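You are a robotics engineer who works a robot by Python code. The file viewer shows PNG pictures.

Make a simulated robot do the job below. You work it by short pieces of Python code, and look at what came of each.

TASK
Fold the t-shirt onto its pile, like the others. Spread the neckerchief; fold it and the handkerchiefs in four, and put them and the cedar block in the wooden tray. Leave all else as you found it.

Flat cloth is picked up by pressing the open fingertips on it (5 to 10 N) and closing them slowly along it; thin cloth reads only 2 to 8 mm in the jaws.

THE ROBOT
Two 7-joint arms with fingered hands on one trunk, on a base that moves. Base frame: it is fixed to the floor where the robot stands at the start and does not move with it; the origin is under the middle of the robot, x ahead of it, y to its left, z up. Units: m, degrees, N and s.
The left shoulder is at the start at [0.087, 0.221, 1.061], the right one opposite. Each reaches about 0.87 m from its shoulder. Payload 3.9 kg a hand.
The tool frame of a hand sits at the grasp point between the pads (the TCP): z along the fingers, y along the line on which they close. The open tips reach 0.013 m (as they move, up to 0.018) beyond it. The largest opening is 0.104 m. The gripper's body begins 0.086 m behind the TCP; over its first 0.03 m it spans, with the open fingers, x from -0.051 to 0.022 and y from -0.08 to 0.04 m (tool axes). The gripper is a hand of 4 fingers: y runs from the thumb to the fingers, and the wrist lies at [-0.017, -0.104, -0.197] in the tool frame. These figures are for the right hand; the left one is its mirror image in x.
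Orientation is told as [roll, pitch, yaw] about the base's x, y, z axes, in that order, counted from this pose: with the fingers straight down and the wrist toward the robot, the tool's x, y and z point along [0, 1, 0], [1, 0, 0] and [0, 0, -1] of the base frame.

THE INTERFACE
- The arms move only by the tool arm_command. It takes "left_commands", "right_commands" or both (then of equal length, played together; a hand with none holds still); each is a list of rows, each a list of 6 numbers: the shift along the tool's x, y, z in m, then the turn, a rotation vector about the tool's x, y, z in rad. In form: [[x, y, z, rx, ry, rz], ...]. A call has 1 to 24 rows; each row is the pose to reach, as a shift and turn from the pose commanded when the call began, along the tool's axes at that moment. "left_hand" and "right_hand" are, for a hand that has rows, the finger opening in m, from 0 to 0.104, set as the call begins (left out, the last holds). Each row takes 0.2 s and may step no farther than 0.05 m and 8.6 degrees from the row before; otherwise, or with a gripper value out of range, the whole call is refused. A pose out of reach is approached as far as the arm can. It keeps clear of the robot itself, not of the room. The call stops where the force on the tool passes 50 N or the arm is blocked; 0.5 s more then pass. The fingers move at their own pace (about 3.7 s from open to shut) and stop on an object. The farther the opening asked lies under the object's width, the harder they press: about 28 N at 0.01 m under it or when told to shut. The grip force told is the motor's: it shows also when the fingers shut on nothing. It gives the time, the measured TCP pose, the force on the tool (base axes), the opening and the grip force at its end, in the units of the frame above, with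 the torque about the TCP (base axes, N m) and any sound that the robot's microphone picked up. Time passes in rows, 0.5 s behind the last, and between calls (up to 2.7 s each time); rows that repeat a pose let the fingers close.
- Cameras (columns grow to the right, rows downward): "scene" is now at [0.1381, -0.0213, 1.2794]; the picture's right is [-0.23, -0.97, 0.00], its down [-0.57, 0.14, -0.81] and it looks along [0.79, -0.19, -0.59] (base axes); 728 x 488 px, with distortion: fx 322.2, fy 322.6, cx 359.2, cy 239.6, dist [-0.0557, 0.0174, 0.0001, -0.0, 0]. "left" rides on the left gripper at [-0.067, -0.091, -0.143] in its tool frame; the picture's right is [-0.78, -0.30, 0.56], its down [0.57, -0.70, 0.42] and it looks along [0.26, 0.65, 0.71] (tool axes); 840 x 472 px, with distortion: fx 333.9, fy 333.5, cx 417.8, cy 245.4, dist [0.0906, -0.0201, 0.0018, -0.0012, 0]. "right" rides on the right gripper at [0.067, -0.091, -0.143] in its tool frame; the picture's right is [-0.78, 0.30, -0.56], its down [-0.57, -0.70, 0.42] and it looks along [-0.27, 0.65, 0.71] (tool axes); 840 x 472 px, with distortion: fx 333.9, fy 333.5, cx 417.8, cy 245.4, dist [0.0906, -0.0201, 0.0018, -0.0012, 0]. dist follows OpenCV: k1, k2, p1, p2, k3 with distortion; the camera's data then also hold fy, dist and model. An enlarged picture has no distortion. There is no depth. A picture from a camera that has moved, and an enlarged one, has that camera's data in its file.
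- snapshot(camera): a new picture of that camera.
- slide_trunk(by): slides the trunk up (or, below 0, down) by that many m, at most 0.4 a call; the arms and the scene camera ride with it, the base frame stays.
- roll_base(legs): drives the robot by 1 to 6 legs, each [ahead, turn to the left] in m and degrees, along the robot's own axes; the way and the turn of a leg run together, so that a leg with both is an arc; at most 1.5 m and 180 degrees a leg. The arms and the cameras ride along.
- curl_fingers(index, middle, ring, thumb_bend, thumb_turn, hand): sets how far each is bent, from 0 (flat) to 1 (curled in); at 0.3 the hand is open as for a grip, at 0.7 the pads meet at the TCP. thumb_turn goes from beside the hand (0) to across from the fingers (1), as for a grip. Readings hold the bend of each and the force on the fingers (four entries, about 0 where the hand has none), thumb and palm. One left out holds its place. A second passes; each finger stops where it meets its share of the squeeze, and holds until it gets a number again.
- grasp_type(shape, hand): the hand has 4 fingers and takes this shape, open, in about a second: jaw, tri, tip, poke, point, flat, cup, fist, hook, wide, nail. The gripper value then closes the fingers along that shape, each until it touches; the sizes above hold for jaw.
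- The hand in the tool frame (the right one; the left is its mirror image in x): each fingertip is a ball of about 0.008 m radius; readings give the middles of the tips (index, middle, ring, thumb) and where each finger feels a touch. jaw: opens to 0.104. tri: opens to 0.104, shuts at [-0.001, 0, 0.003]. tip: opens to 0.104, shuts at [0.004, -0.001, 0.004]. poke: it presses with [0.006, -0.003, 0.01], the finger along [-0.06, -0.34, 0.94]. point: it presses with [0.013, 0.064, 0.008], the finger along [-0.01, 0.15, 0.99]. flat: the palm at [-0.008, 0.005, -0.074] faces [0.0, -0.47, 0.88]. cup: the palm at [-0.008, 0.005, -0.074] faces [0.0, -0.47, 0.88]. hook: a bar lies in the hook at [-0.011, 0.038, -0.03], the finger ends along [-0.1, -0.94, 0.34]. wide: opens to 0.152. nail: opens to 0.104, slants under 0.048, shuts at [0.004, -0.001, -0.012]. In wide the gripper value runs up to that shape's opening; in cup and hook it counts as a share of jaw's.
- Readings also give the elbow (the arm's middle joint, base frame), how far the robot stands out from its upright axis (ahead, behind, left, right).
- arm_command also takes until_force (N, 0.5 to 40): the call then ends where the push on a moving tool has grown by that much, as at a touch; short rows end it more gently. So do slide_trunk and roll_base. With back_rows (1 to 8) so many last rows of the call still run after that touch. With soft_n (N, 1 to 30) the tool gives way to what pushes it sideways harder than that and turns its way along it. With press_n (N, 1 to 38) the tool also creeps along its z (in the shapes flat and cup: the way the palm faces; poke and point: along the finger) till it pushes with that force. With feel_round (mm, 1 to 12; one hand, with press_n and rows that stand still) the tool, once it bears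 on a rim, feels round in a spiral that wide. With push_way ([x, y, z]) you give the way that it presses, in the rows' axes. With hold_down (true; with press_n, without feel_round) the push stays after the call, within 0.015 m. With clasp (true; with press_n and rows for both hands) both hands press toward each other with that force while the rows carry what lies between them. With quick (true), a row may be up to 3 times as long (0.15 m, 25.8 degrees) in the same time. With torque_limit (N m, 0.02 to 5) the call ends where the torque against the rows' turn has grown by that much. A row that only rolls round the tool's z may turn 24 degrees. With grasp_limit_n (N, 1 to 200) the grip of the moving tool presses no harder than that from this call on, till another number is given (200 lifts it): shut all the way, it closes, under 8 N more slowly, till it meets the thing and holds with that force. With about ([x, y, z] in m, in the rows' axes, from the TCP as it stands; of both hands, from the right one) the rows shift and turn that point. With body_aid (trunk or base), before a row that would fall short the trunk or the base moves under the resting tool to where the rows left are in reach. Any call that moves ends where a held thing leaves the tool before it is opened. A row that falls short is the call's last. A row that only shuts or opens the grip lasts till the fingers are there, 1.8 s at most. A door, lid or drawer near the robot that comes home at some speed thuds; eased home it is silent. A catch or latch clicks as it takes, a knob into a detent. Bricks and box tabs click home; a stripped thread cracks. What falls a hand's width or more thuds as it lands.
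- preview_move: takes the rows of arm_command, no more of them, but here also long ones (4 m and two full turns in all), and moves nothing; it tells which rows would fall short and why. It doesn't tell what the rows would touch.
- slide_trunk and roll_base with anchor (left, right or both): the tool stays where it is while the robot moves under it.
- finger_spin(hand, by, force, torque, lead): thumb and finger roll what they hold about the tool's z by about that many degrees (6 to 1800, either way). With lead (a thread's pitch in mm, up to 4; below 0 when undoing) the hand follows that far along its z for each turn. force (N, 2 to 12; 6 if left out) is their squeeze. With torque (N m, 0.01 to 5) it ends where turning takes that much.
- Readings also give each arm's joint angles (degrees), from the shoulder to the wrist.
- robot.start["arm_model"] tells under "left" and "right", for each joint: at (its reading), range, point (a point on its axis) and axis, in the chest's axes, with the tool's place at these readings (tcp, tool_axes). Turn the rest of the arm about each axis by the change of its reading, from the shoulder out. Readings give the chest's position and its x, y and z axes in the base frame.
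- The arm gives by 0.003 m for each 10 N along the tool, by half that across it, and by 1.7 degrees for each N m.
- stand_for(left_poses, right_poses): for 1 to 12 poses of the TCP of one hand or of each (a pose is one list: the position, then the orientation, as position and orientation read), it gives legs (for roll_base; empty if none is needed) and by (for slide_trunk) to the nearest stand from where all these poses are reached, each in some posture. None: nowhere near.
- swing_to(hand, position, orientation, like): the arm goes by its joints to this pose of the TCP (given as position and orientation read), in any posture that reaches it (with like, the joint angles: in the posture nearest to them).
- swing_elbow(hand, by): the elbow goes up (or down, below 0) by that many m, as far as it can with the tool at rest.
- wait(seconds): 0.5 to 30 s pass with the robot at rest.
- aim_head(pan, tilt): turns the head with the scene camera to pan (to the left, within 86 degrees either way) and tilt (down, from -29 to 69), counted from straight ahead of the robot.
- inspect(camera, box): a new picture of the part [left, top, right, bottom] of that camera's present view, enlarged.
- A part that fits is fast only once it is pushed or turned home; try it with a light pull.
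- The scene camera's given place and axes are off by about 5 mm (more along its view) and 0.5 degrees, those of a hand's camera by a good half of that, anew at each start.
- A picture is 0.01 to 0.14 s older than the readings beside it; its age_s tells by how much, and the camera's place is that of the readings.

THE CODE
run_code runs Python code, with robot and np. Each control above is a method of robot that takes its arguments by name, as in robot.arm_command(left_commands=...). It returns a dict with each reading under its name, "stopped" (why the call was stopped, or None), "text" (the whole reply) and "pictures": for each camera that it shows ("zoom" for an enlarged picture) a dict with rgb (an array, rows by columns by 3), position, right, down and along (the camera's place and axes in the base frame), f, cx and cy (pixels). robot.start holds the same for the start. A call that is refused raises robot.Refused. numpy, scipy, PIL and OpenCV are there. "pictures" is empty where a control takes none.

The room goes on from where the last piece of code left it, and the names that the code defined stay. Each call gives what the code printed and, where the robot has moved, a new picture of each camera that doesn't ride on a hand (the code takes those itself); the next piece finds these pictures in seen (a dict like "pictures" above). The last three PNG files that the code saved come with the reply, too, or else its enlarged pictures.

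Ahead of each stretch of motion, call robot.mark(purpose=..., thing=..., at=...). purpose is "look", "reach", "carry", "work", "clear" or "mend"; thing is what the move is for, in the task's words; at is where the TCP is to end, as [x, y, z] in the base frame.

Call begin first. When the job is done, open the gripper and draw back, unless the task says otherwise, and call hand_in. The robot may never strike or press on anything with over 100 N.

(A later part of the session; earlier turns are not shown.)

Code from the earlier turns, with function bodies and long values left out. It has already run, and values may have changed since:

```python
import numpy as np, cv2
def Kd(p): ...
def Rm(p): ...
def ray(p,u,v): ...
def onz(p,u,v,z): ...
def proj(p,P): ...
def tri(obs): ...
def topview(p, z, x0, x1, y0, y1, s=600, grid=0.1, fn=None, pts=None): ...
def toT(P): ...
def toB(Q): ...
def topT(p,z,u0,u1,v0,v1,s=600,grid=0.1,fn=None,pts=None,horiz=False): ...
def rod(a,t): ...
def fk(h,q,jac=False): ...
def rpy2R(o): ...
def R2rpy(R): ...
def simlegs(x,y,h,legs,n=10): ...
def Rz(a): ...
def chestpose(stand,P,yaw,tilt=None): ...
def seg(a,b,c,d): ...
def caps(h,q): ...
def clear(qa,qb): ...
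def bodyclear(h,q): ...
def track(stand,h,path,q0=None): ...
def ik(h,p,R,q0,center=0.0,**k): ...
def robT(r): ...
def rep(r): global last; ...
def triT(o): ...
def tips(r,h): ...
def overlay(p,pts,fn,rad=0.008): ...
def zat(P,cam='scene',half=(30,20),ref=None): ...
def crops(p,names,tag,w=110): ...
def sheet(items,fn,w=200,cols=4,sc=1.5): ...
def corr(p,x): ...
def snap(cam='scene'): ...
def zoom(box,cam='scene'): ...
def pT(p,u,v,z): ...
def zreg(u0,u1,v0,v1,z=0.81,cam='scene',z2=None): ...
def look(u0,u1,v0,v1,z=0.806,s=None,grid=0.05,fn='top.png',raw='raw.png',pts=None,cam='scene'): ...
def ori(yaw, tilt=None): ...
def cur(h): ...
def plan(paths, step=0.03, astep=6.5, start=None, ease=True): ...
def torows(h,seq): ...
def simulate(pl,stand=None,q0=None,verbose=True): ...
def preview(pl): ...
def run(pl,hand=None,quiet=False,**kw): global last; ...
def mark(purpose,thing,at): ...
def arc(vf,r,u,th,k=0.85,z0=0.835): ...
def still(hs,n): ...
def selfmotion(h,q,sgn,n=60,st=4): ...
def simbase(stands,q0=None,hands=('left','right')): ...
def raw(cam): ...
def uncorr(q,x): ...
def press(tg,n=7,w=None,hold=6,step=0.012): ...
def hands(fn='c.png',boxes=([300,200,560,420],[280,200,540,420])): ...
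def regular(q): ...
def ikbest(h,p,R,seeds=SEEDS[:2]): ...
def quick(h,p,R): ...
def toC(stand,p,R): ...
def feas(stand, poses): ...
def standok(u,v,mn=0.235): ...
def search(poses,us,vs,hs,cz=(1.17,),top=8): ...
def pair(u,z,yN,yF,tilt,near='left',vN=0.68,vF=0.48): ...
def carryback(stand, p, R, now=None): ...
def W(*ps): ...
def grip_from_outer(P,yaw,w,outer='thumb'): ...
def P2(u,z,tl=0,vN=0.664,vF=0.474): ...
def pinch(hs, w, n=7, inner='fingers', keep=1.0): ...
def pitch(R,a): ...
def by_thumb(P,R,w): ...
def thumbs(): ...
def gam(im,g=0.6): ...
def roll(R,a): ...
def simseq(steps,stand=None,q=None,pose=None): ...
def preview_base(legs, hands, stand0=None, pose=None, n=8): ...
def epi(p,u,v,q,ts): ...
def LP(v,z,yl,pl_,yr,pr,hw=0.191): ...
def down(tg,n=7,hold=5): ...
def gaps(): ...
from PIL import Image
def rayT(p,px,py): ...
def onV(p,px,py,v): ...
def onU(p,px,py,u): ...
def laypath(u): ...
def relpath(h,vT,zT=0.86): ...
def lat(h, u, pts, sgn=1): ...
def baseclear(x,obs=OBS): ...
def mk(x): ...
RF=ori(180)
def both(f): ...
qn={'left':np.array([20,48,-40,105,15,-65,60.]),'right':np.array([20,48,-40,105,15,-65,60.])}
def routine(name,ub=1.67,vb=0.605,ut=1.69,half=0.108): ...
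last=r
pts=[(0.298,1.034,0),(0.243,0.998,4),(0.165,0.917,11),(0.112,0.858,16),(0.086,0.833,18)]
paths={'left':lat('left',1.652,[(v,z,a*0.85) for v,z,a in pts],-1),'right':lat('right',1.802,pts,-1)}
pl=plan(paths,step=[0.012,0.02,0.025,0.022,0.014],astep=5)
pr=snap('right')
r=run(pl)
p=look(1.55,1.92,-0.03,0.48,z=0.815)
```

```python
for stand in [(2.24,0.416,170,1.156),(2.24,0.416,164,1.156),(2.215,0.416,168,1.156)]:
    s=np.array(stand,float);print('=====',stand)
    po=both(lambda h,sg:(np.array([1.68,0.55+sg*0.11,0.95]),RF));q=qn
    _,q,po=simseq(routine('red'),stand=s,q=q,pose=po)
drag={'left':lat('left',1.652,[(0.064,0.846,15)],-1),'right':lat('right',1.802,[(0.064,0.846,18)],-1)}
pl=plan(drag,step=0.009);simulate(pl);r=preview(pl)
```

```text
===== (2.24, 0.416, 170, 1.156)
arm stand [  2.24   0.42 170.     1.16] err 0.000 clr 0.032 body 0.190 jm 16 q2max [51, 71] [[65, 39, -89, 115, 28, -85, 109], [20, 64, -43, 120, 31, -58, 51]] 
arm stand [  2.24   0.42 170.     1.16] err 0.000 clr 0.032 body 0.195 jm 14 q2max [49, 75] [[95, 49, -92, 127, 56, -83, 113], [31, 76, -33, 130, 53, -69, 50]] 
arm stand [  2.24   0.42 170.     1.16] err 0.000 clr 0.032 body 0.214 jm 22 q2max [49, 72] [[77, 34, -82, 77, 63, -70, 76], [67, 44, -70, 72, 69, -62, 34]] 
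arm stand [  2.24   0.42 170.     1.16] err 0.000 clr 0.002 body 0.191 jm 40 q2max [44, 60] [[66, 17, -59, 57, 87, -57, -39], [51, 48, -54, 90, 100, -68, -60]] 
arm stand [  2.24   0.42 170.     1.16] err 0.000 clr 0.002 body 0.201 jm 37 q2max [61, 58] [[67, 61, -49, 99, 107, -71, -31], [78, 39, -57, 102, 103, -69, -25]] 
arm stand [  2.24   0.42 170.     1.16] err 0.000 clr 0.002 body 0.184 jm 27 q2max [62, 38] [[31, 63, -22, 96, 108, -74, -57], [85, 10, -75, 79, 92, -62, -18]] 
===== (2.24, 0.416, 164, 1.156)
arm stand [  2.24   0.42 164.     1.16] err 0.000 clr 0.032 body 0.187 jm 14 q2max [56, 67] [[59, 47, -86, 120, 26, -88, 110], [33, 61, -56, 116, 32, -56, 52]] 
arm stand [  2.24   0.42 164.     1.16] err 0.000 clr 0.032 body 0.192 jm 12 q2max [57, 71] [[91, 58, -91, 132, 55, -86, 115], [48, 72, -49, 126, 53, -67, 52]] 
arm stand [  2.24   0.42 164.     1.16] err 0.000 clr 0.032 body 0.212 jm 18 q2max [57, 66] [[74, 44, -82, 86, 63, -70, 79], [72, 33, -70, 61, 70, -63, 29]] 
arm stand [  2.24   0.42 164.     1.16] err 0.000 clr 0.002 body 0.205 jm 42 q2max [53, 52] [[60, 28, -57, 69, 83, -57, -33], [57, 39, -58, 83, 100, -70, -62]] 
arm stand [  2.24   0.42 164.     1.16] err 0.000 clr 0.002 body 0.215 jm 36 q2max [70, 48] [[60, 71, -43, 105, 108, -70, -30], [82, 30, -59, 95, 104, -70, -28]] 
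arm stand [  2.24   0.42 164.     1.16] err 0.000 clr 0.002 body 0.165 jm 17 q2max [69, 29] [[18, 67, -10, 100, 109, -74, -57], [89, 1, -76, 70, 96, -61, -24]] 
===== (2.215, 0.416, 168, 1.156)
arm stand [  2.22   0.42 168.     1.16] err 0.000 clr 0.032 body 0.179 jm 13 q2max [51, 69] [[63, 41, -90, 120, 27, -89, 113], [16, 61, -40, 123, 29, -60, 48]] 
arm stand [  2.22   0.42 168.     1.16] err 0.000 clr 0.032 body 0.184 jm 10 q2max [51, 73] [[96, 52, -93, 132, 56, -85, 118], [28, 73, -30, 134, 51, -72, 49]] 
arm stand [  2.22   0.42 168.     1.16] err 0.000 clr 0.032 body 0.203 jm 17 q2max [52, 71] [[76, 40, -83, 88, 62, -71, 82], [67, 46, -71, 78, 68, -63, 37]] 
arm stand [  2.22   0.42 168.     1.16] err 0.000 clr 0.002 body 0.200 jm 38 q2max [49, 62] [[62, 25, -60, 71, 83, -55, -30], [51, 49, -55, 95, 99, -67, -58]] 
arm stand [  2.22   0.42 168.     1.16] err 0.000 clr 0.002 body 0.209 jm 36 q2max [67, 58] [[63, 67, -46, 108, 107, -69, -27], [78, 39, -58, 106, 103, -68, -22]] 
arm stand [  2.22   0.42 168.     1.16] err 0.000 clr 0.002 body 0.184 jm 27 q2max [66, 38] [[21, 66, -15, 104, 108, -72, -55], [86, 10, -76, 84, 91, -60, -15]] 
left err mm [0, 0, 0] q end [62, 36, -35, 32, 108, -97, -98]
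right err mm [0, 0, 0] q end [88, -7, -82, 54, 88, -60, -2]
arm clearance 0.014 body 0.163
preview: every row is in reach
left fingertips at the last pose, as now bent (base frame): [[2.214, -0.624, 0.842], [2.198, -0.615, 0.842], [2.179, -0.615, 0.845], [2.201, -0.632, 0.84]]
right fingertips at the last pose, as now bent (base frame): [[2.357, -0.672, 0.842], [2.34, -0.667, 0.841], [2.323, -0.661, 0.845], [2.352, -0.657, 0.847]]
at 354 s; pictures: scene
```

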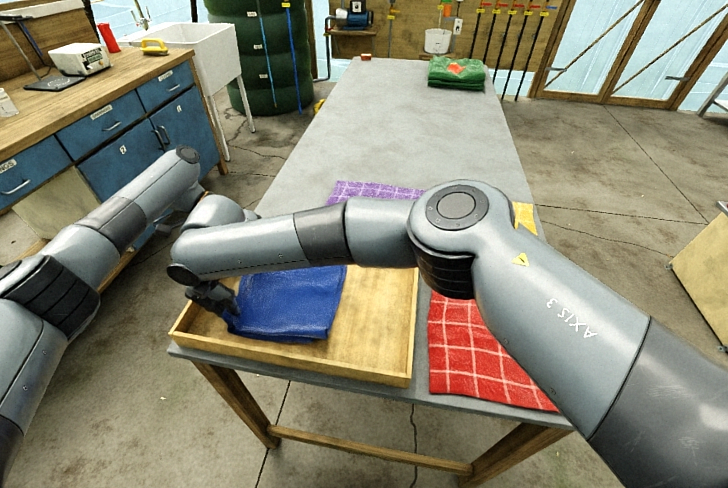

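```python
s0=robT(last);sN=np.array([2.24,0.416,170,s0[3]])
hov=both(lambda h,s:(np.array([1.741,0.617+s*0.108,0.91]),RF))
pre={h:carryback(sN,*hov[h],now=s0) for h in hov};print({h:pre[h][0].round(3) for h in pre})
def relp():
    L=lat('left',1.652,[(0.060,0.853,15),(0.058,0.885,10)],-1)+[((1.66,0.12,0.925),ori(100)),((1.69,0.25,0.93),ori(150)),pre['left']]
    R=lat('right',1.802,[(0.060,0.853,18),(0.058,0.885,12)],-1)+[((1.80,0.20,0.925),ori(-95)),((1.76,0.44,0.93),ori(-125)),pre['right']]
    return {'left':L,'right':R}
start={h:drag[h][-1] for h in drag}
Q,E,c,b=simulate(pl,verbose=False)
pl2=plan(relp(),start=start,step=[0.004,0.014,0.04,0.045,0.04],astep=7.8);simulate(pl2,q0={h:Q[h][-1] for h in Q})
r=preview({h:pl[h]+pl2[h] for h in pl})
```

```text
{'left': array([1.74, 0.33, 0.91]), 'right': array([1.665, 0.532, 0.91 ])}
left err mm [0, 0, 0, 0, 0, 0, 0, 0, 0, 0, 0, 0, 0, 0, 0, 0, 0, 0, 0, 0, 0, 0] q end [84, 46, -91, 124, 46, -85, 113]
right err mm [0, 0, 0, 0, 0, 0, 0, 0, 0, 0, 0, 0, 0, 0, 0, 0, 0, 0, 0, 0, 0, 0] q end [24, 69, -33, 128, 43, -68, 48]
arm clearance 0.012 body 0.161
preview: every row is in reach
left fingertips at the last pose, as now bent (base frame): [[2.365, -0.389, 0.907], [2.362, -0.407, 0.906], [2.369, -0.425, 0.91], [2.378, -0.398, 0.908]]
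right fingertips at the last pose, as now bent (base frame): [[2.352, -0.188, 0.905], [2.35, -0.17, 0.905], [2.351, -0.152, 0.908], [2.365, -0.178, 0.906]]
at 354 s; pictures: scene
```

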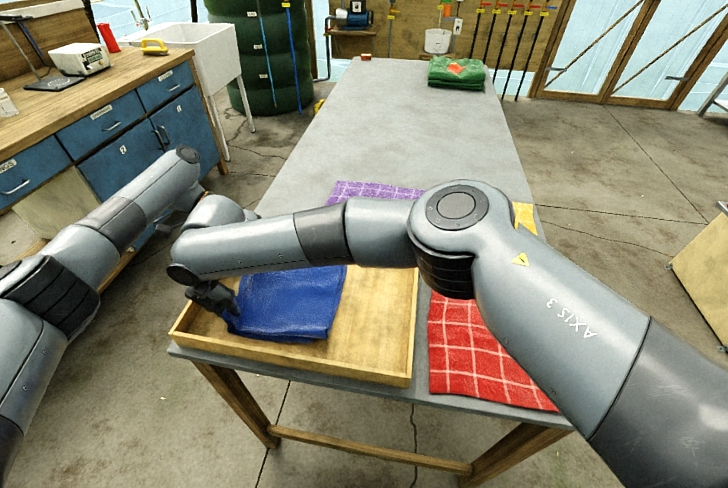

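```python
mark('carry','neckerchief',(1.652,0.064,0.846))
r=run(pl,quiet=True)
if not r['stopped']:
    pl2=plan(relp(),step=[0.004,0.014,0.04,0.045,0.04],astep=7.8)
    for h in pl2: pl2[h]=[cur(h)]+pl2[h]
    mark('clear','neckerchief',pre['left'][0])
    r=run(pl2,hand=0.055)
p=look(1.55,1.92,-0.03,0.48,z=0.815)
```

```text
t 361.6 stopped None stand [  2.24    0.416 190.35    1.157]
  left [1.74 0.33 0.91] [  -0.   -0. -159.] F [-0.1, -0.2, -0.4] open 0.0551 grip 0.1 fing [0.1, 0.0, 0.0, 0.0, 0.0, 0.0] q [60, 40, -72, 123, 32, -99, 99]
  right [1.664 0.532 0.908] [   1.    0. -160.] F [-0.2, 0.4, -0.3] open 0.0562 grip 0.2 fing [0.0, 0.0, 0.0, 0.0, 0.0, 0.0] q [78, 89, -97, 131, 44, -44, 72]
  * left joints allow a turn about the tool's z of [260.0, -70.0]
  * right joints allow a turn about the tool's z of [60.0, -30.0]
  * stops so far 1
at 362 s; pictures: scene, raw.png, top.png
```

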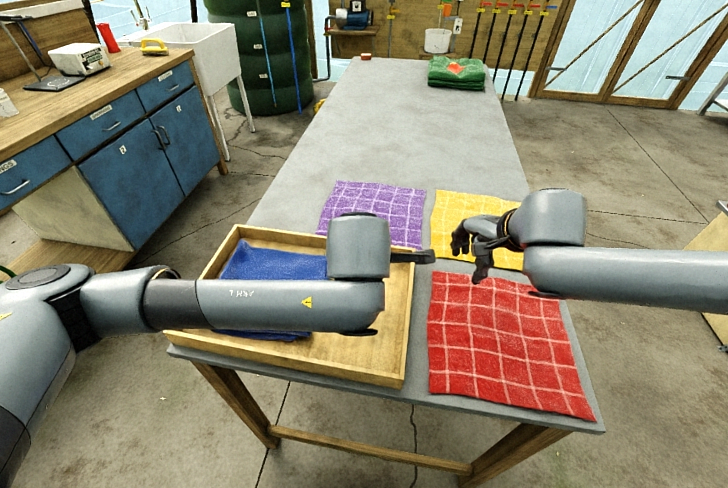

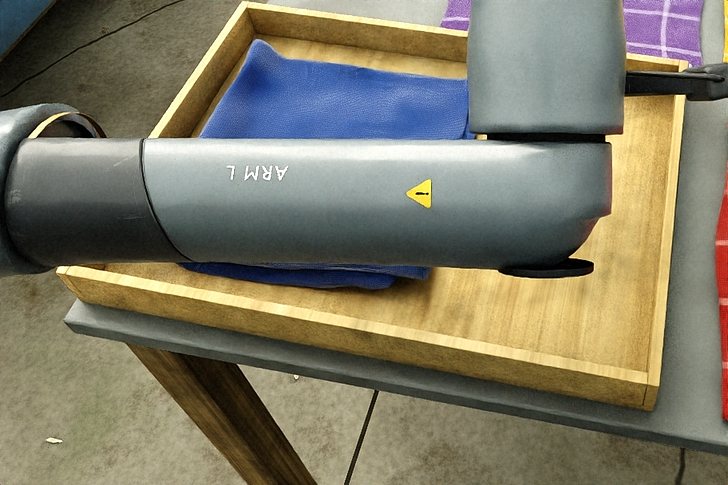

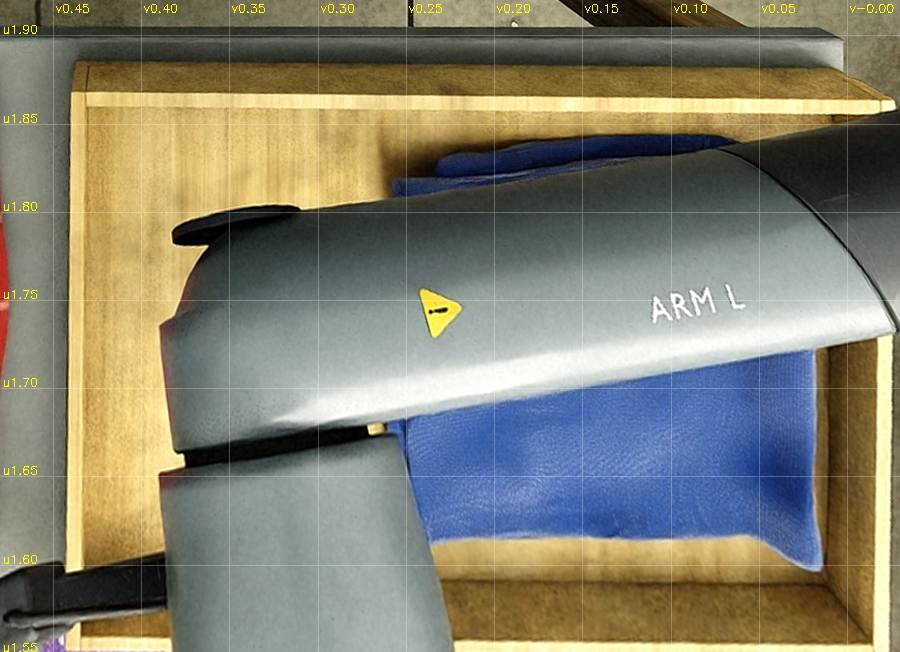

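```python
mark('reach','red handkerchief',(1.741,0.509,0.91))
r=robot.roll_base(legs=[[0,-20.3]]);rep(r);last=r
print(toT(np.array(last['left_elbow'])),toT(np.array(last['right_elbow'])))
p=look(1.55,1.92,-0.03,0.80,z=0.803)
hands('h.png')
```

```text
t 363.5 stopped None stand [  2.235   0.414 169.65    1.157]
  left [1.741 0.508 0.91 ] [ -0.  -0. 180.] F [0.1, -0.5, 0.0] open 0.0551 grip 0.0 fing [0.1, 0.1, 0.0, 0.0, 0.0, 0.0] q [61, 40, -72, 123, 32, -99, 100]
  right [1.74  0.723 0.908] [   0.   -0. -180.] F [0.1, 0.7, -0.5] open 0.0562 grip 0.0 fing [0.0, 0.0, 0.0, 0.0, 0.1, 0.1] q [78, 89, -97, 131, 44, -44, 72]
  * stops so far 1
[1.8447713  0.14160955 1.072     ] [2.11994814 0.92499975 1.2238    ]
at 364 s; pictures: scene, raw.png, top.png, h.png
```

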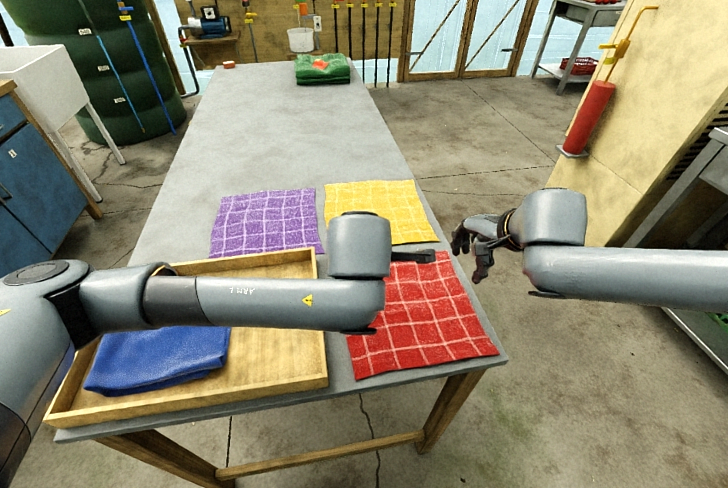

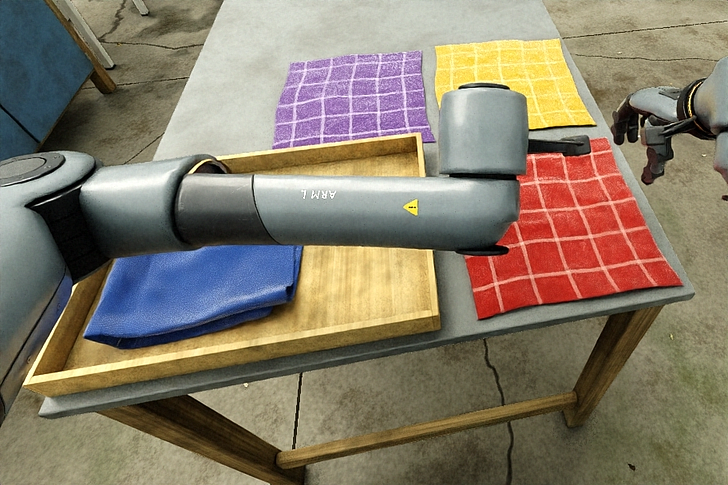

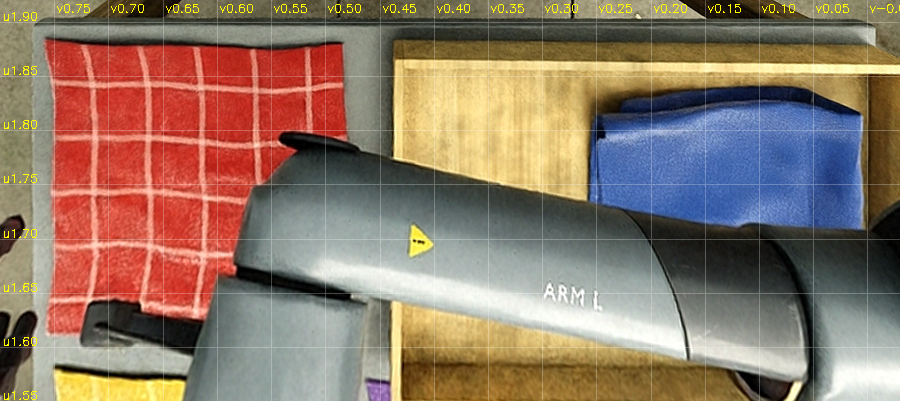

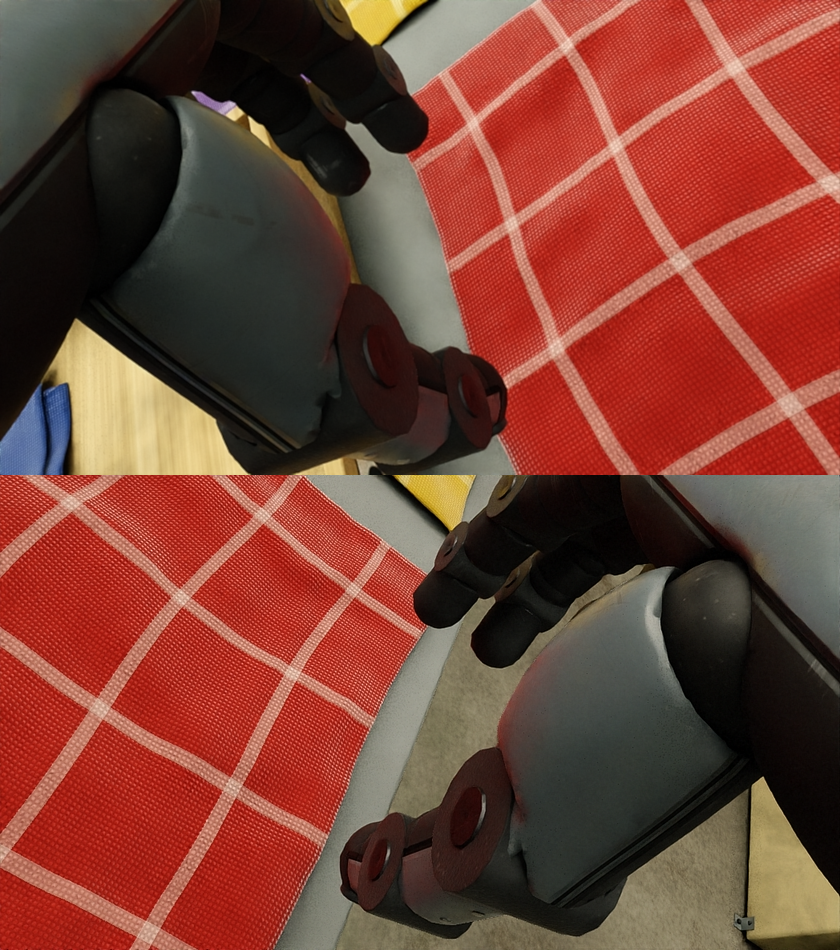

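```python
def handtops(u0,u1,v0,v1,z,s=1500,fn='ht.png',grid=0.05):
    ims=[]
    for h in('left','right'):
        p=snap(h);topT(p,z,u0,u1,v0,v1,s=s,grid=grid,fn='_t.png');ims.append(np.array(Image.open('_t.png').convert('RGB')))
    Image.fromarray(np.hstack(ims)).save(fn)
    import os;os.remove('_t.png')
handtops(1.55,1.92,0.42,0.80,0.803,s=1700)
```

```text
at 364 s; pictures: ht.png
```

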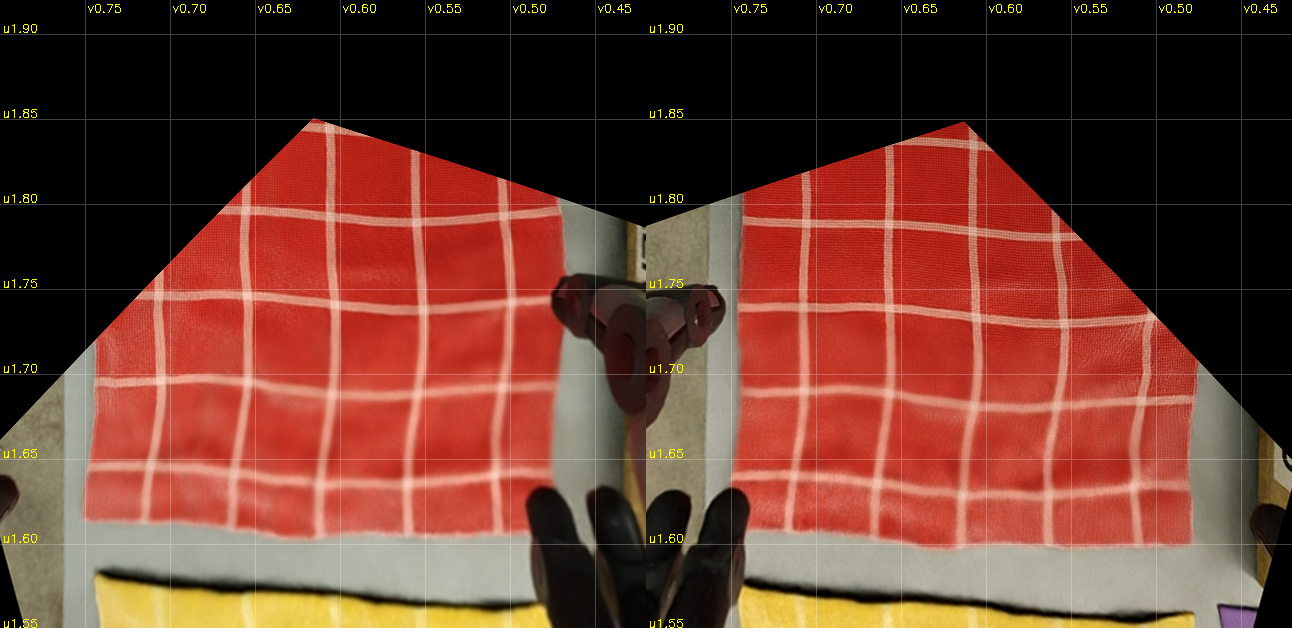

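```python
def press_pinch(tg,thing,zs={'left':0.820,'right':0.817},za=0.842,w=0.055,step=0.025):
    pl=plan({h:[(np.r_[tg[h][0][:2],za],tg[h][1])] for h in tg},step=step)
    pl2=plan({h:[(np.r_[tg[h][0][:2],zs[h]],tg[h][1])] for h in tg},step=0.008,start={h:pl[h][-1] for h in tg})
    full={h:pl[h]+pl2[h] for h in tg}
    r=preview(full)
    if 'every row' not in r['text']: return False
    mark('reach',thing,np.r_[tg['left'][0][:2],zs['left']])
    if max(cur(h)[0][2] for h in tg)>za+0.022:
        r=run(pl,quiet=True)
        if r['stopped']: return False
    ok=down({h:(np.r_[tg[h][0][:2],zs[h]],tg[h][1]) for h in tg},hold=3)
    if not ok: print('no contact');return False
    mark('work',thing,np.r_[tg['left'][0][:2],zs['left']])
    pinch(tuple(tg),w,inner=None);return True
press_pinch({'left':((1.7445,0.50),RF),'right':((1.742,0.718),RF)},'red handkerchief')
hands('h.png')
p=look(1.55,1.92,0.42,0.80,z=0.803)
```

```text
preview: every row is in reach
left fingertips at the last pose, as now bent (base frame): [[2.39, -0.215, 0.816], [2.384, -0.235, 0.816], [2.377, -0.256, 0.82], [2.455, -0.245, 0.817]]
right fingertips at the last pose, as now bent (base frame): [[2.444, -0.024, 0.813], [2.45, -0.004, 0.813], [2.456, 0.018, 0.817], [2.516, -0.035, 0.814]]
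t 367.3 stopped None stand [  2.235   0.414 169.65    1.156]
  left [1.745 0.5   0.814] [ -0.  -0. 180.] F [-0.9, 0.6, 7.4] open 0.0547 grip 0.0 fing [0.0, 0.0, 0.0, 0.0, 0.0, 0.0] q [54, 39, -81, 117, 21, -90, 102]
  right [1.741 0.716 0.812] [   0.   -0. -180.] F [1.0, 0.3, 7.3] open 0.0547 grip 0.0 fing [0.0, 0.0, 0.0, 0.0, 0.0, 0.0] q [64, 80, -97, 122, 24, -40, 83]
  * left_mean force [-0.71, 0.27, 10.1]
  * right_mean force [0.53, 0.77, 10.22]
  * left joints allow a turn about the tool's z of [80.0, -70.0]
  * right joints allow a turn about the tool's z of [60.0, -30.0]
  * stops so far 1
t 372.7 stopped None stand [  2.235   0.414 169.65    1.156]
  left [1.746 0.501 0.815] [ -0.   0. 180.] F [1.8, 1.3, 7.5] open 0.0 grip 27.8 fing [0.0, 0.1, 0.0, 0.0, 4.4, 0.1] q [54, 39, -81, 117, 21, -90, 102]
  right [1.742 0.715 0.813] [   0.   -1. -180.] F [-1.6, -1.4, 5.2] open 0.0 grip 28.0 fing [0.0, 0.0, 0.1, 0.0, 0.2, 0.0] q [64, 80, -97, 122, 24, -40, 83]
  * left_mean force [2.01, 1.52, 6.6]
  * left_touch [None, None, None, [-0.0027, -0.015, 0.0131]]
  * right_mean force [-0.62, -1.43, 7.01]
  * left joints allow a turn about the tool's z of [80.0, -70.0]
  * right joints allow a turn about the tool's z of [60.0, -30.0]
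  * stops so far 1
   gap left 0.011
   gap right 0.0124
at 373 s; pictures: scene, h.png, raw.png, top.png
```

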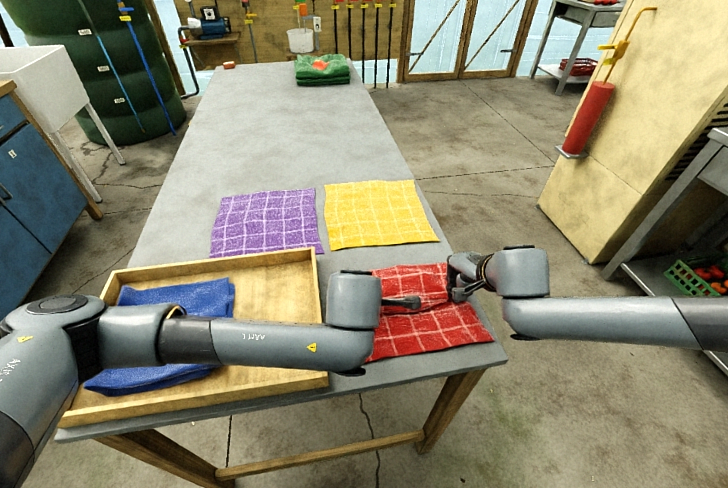

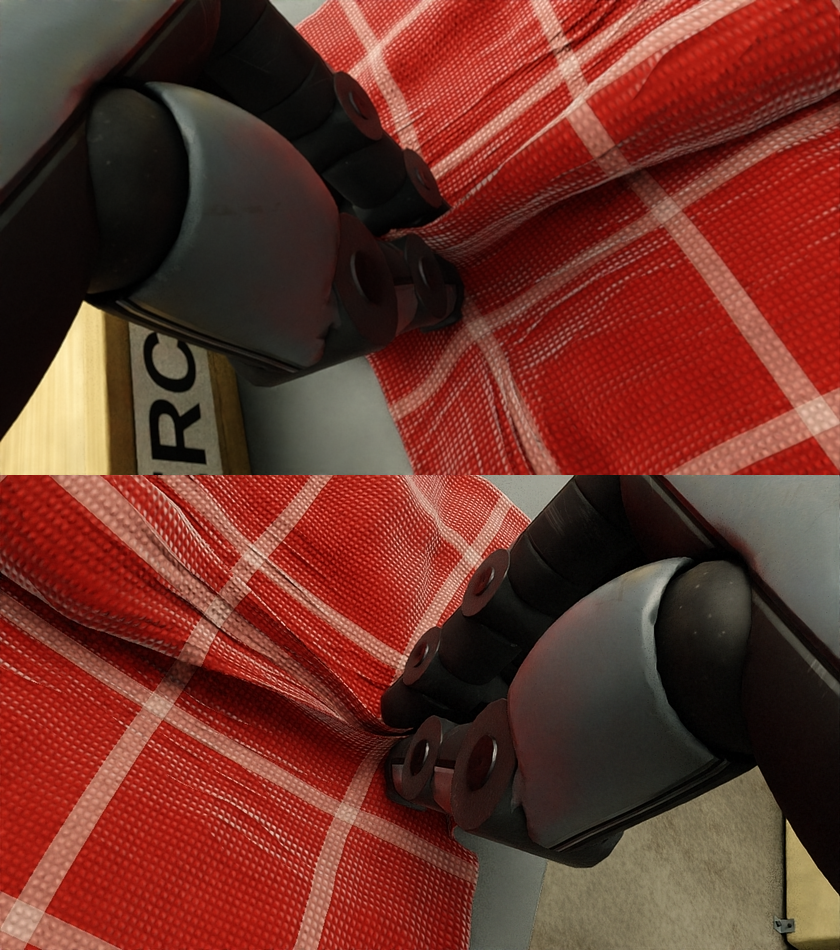

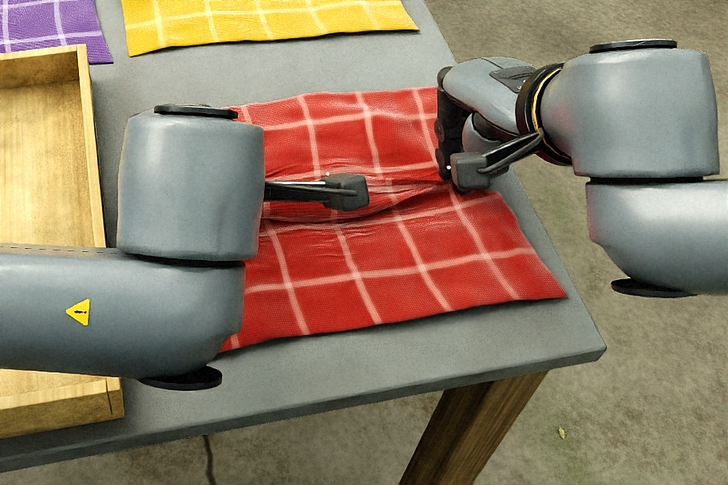

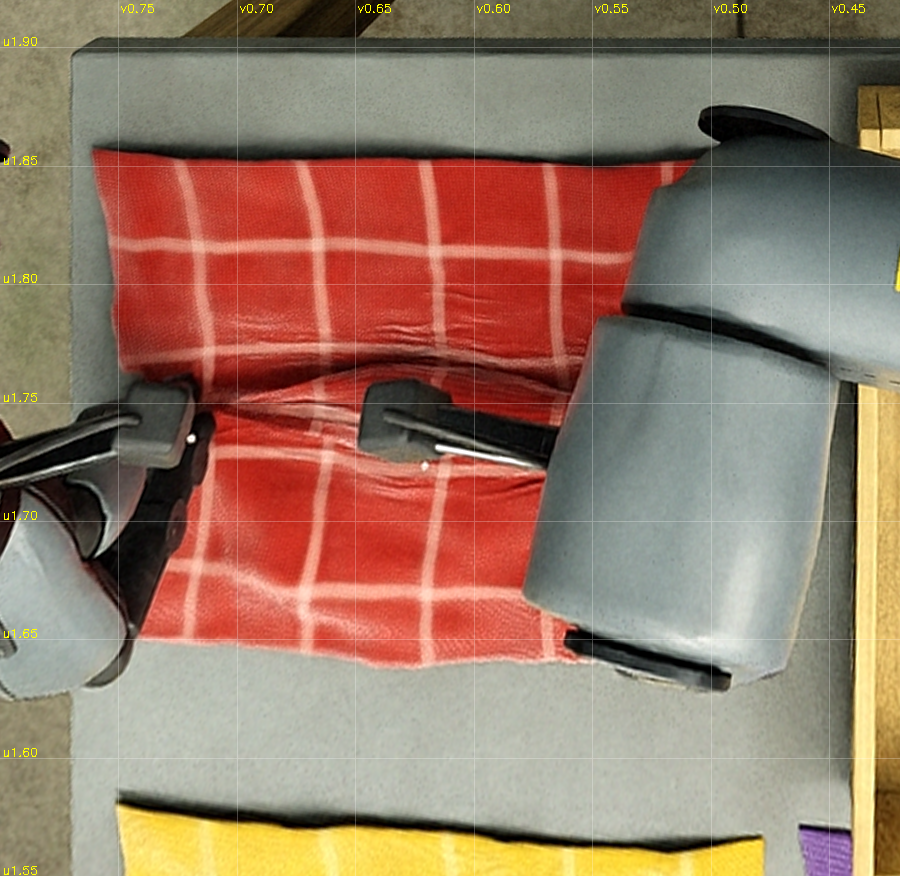

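```python
vL,vR=0.501,0.717
pl=plan({'left':[((1.746,vL,0.86),RF),((1.755,vL,0.962),RF)],'right':[((1.743,vR,0.858),RF),((1.753,vR,0.96),RF)]},step=[0.012,0.022]);simulate(pl);r=preview(pl)
if 'every row' in r['text']:
    mark('work','red handkerchief',(1.755,vL,0.962))
    r=run(pl);gaps()
    hands('h.png')
    p=zreg(1.68,1.82,0.45,0.78,0.8,'scene',0.98);Image.fromarray(p['rgb']).save('raw.png')
```

```text
left err mm [0, 0, 0, 0, 0, 0, 0, 0, 0] q end [96, 51, -93, 131, 56, -84, 116]
right err mm [0, 0, 0, 0, 0, 0, 0, 0, 0] q end [28, 75, -30, 133, 51, -71, 51]
arm clearance 0.032 body 0.18
preview: every row is in reach
left fingertips at the last pose, as now bent (base frame): [[2.428, -0.228, 0.953], [2.426, -0.246, 0.953], [2.421, -0.263, 0.957], [2.439, -0.238, 0.953]]
right fingertips at the last pose, as now bent (base frame): [[2.488, -0.034, 0.953], [2.492, -0.016, 0.952], [2.498, 0.001, 0.956], [2.502, -0.028, 0.953]]
t 375.0 stopped None stand [  2.235   0.414 169.65    1.158]
  left [1.754 0.501 0.958] [   0.    0. -180.] F [0.9, 2.3, -0.3] open 0.0 grip 28.0 fing [0.1, 0.1, 0.1, 0.0, 0.0, 0.0] q [63, 40, -66, 128, 38, -106, 98]
  right [1.752 0.717 0.955] [ -0.   0. 180.] F [-0.7, -2.3, -0.6] open 0.0 grip 27.7 fing [0.1, 0.1, 0.0, 0.0, 0.1, 0.0] q [79, 93, -90, 136, 54, -50, 67]
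  * left joints allow a turn about the tool's z of [260.0, -70.0]
  * right joints allow a turn about the tool's z of [50.0, -220.0]
  * stops so far 1
   gap left 0.011 28.0
   gap right 0.0128 27.7
at 376 s; pictures: scene, h.png, raw.png
```

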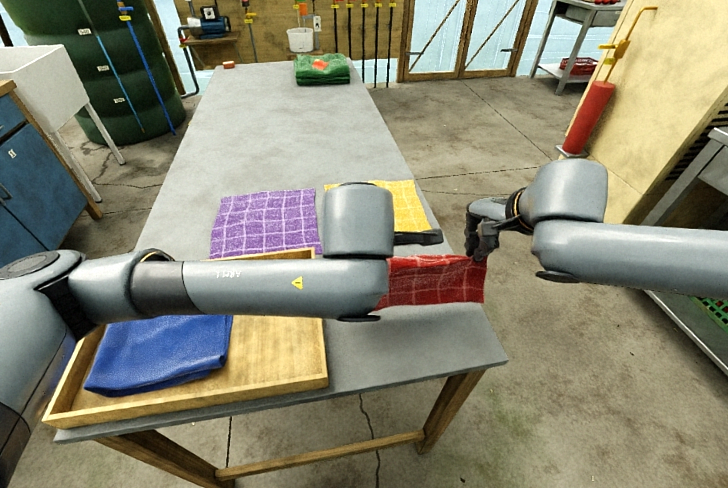

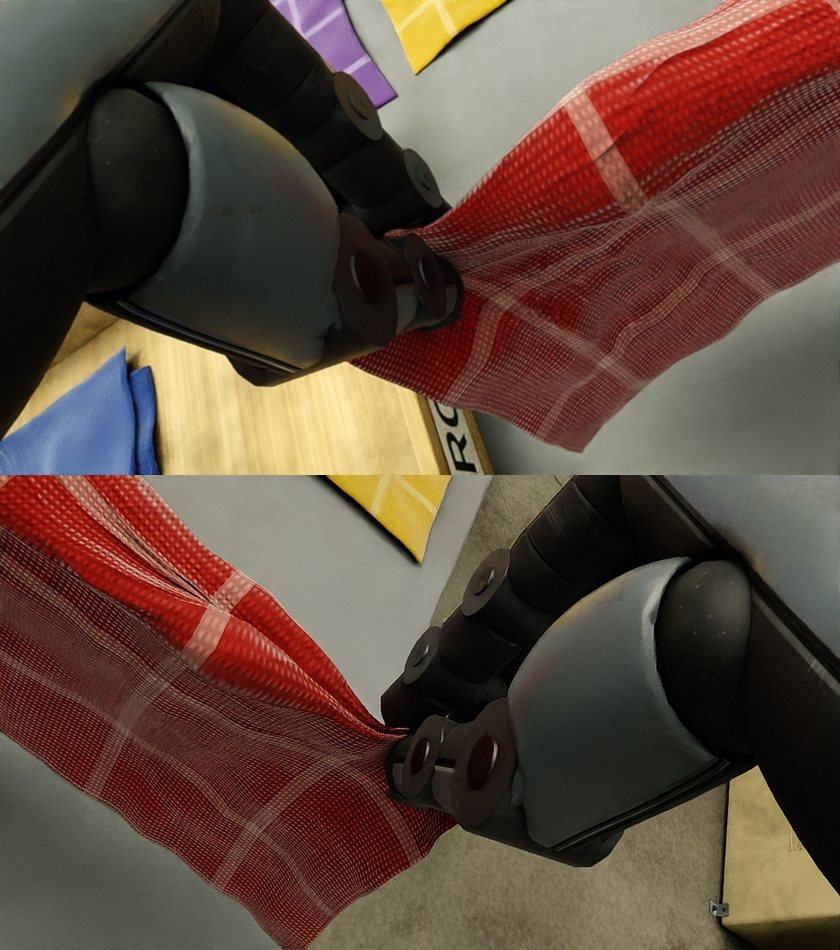

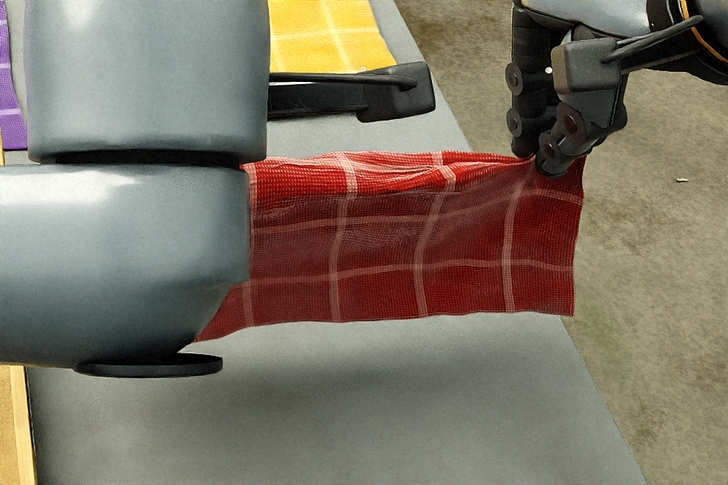

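```python
print([onU(p,x,y,1.757).round(3) for x,y in [(450,315),(570,316),(300,325)]])
vL,vR=0.502,0.716
def layu(v,pts): return [((u,v,z),pitch(RF,a)) for u,z,a in pts]
pts=[(1.749,0.938,0),(1.711,0.908,6),(1.664,0.858,16),(1.632,0.824,24)]
pl=plan({'left':layu(vL,[(u+0.001,z+0.001,a) for u,z,a in pts]),'right':layu(vR,[(u-0.001,z-0.001,a) for u,z,a in pts])},step=[0.012,0.017,0.02,0.014],astep=4);simulate(pl);r=preview(pl)
if 'every row' in r['text']:
    mark('work','red handkerchief',(1.633,vL,0.825))
    r=run(pl);gaps()
    p=look(1.55,1.92,0.42,0.80,z=0.806)
    hands('h.png')
```

```text
[array([1.757, 0.704, 0.802]), array([1.757, 0.791, 0.777]), array([1.757, 0.605, 0.818])]
left err mm [0, 0, 0, 0, 0, 0, 0, 0, 0, 0, 0, 0] q end [77, 35, -85, 84, 71, -71, 79]
right err mm [0, 0, 0, 0, 0, 0, 0, 0, 0, 0, 0, 0] q end [67, 49, -74, 79, 75, -66, 35]
arm clearance 0.029 body 0.192
preview: every row is in reach
left fingertips at the last pose, as now bent (base frame): [[2.315, -0.193, 0.82], [2.312, -0.211, 0.821], [2.305, -0.228, 0.824], [2.324, -0.203, 0.825]]
right fingertips at the last pose, as now bent (base frame): [[2.372, 0.0, 0.82], [2.377, 0.017, 0.819], [2.382, 0.034, 0.823], [2.386, 0.005, 0.825]]
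t 378.9 stopped None stand [  2.235   0.414 169.65    1.157]
  left [1.633 0.502 0.825] [  0.  24. 180.] F [0.6, 2.2, -0.1] open 0.0 grip 28.5 fing [0.1, 0.0, 0.0, 0.1, 0.0, 0.1] q [62, 30, -65, 83, 56, -83, 72]
  right [1.63  0.716 0.822] [  -0.   24. -180.] F [-0.5, -1.9, -0.3] open 0.0 grip 27.8 fing [0.1, 0.0, 0.0, 0.1, 0.0, 0.0] q [80, 51, -94, 80, 87, -56, 37]
  * left joints allow a turn about the tool's z of [100.0, -50.0]
  * right joints allow a turn about the tool's z of [40.0, -60.0]
  * stops so far 1
   gap left 0.011 28.5
   gap right 0.013 27.8
at 379 s; pictures: scene, raw.png, top.png, h.png
```

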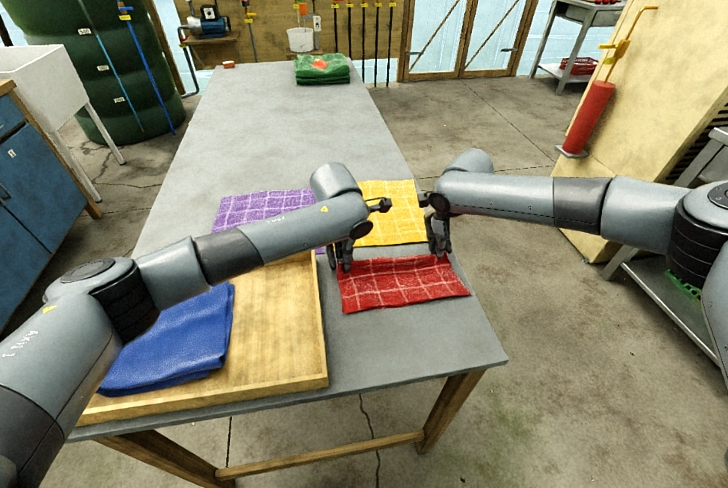

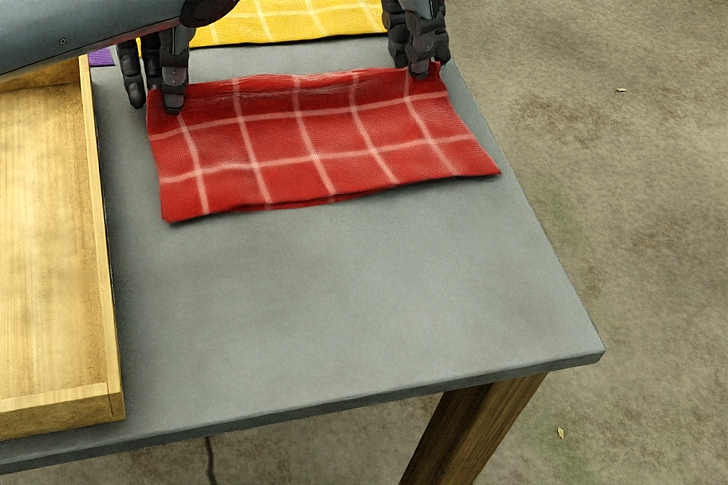

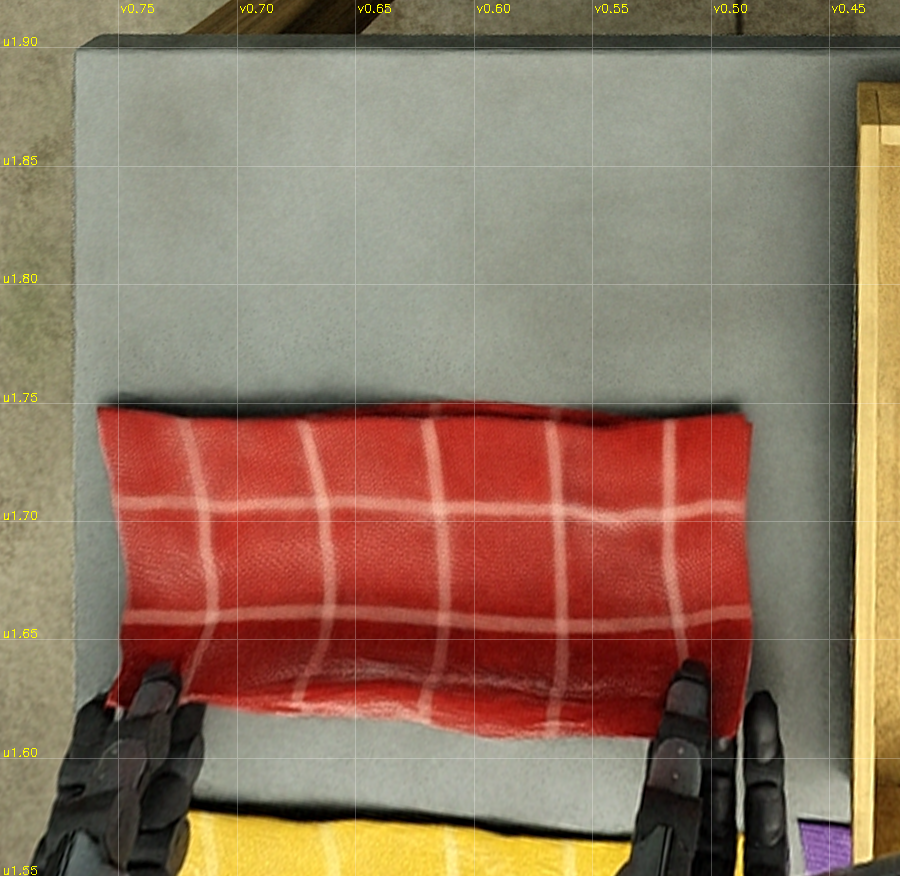

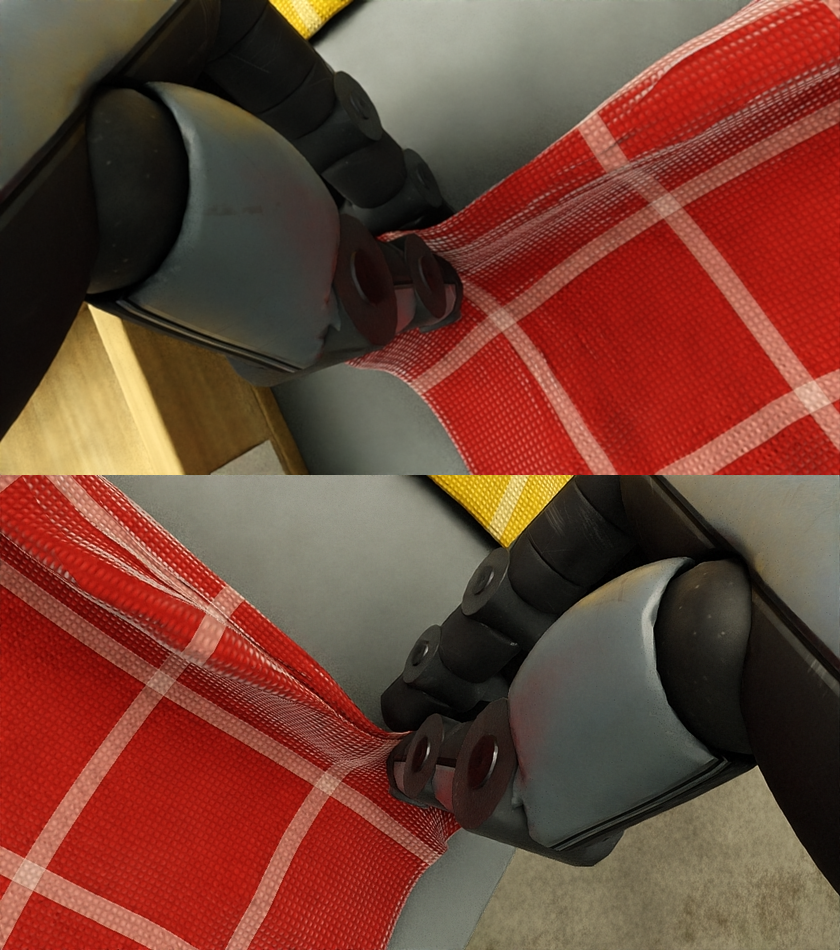

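```python
def to_second(uf,un,vb,d,a0):
    # d: +1 laid toward +u (pitch<0), -1 laid toward -u
    out={}
    for h,s,ut in(('left',-1,uf),('right',1,un)):
        p0=cur(h)[0];u,v=p0[:2]
        out[h]=[((u+d*0.013,v,p0[2]+0.007),pitch(RF,a0*0.9)),((u+d*0.028,v,0.856),pitch(RF,a0*0.65)),
                (((u+d*0.028)*0.7+ut*0.3,v,0.882),pitch(ori(180+s*20),a0*0.3)),((ut+s*0.004,vb+s*0.05,0.882),ori(180+s*75)),((ut,vb,0.858),ori(180+s*90))]
    return out
pl=plan(to_second(1.635,1.727,0.611,-1,24),step=[0.005,0.014,0.03,0.035,0.025],astep=7.8);simulate(pl);r=preview(pl)
if 'every row' in r['text']:
    mark('reach','red handkerchief',(1.635,0.611,0.858))
    for h in pl: pl[h]=[cur(h)]+pl[h]
    r=run(pl,hand=0.055)
    p=look(1.55,1.92,0.42,0.80,z=0.806,fn='top.png')
    handtops(1.55,1.82,0.44,0.78,0.806,s=1900)
```

```text
left err mm [0, 0, 0, 0, 0, 0, 0, 0, 0, 0, 0, 0, 0, 0, 0, 0, 0, 0] q end [67, 24, -61, 71, 85, -58, -28]
right err mm [0, 0, 0, 0, 0, 0, 0, 0, 0, 0, 0, 0, 0, 0, 0, 0, 0, 0] q end [51, 55, -52, 100, 103, -70, -55]
arm clearance 0.0 body 0.204
preview: every row is in reach
left fingertips at the last pose, as now bent (base frame): [[2.354, -0.096, 0.853], [2.336, -0.094, 0.853], [2.319, -0.089, 0.857], [2.344, -0.106, 0.853]]
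right fingertips at the last pose, as now bent (base frame): [[2.443, -0.125, 0.855], [2.426, -0.12, 0.855], [2.409, -0.114, 0.859], [2.438, -0.11, 0.856]]
t 384.1 stopped None stand [  2.235   0.414 169.65    1.158]
  left [1.634 0.61  0.857] [ 0.  0. 90.] F [-0.5, -0.6, -0.3] open 0.0554 grip 0.0 fing [0.0, 0.0, 0.0, 0.1, 0.0, 0.0] q [69, 25, -64, 72, 88, -56, -28]
  right [1.728 0.612 0.858] [  0.   0. -90.] F [0.3, 0.5, -0.5] open 0.0562 grip 0.0 fing [0.0, 0.0, 0.0, 0.0, 0.1, 0.1] q [71, 62, -78, 100, 120, -55, -61]
  * left joints allow a turn about the tool's z of [30.0, -80.0]
  * right joints allow a turn about the tool's z of [30.0, -60.0]
  * stops so far 1
at 384 s; pictures: scene, raw.png, top.png, ht.png
```

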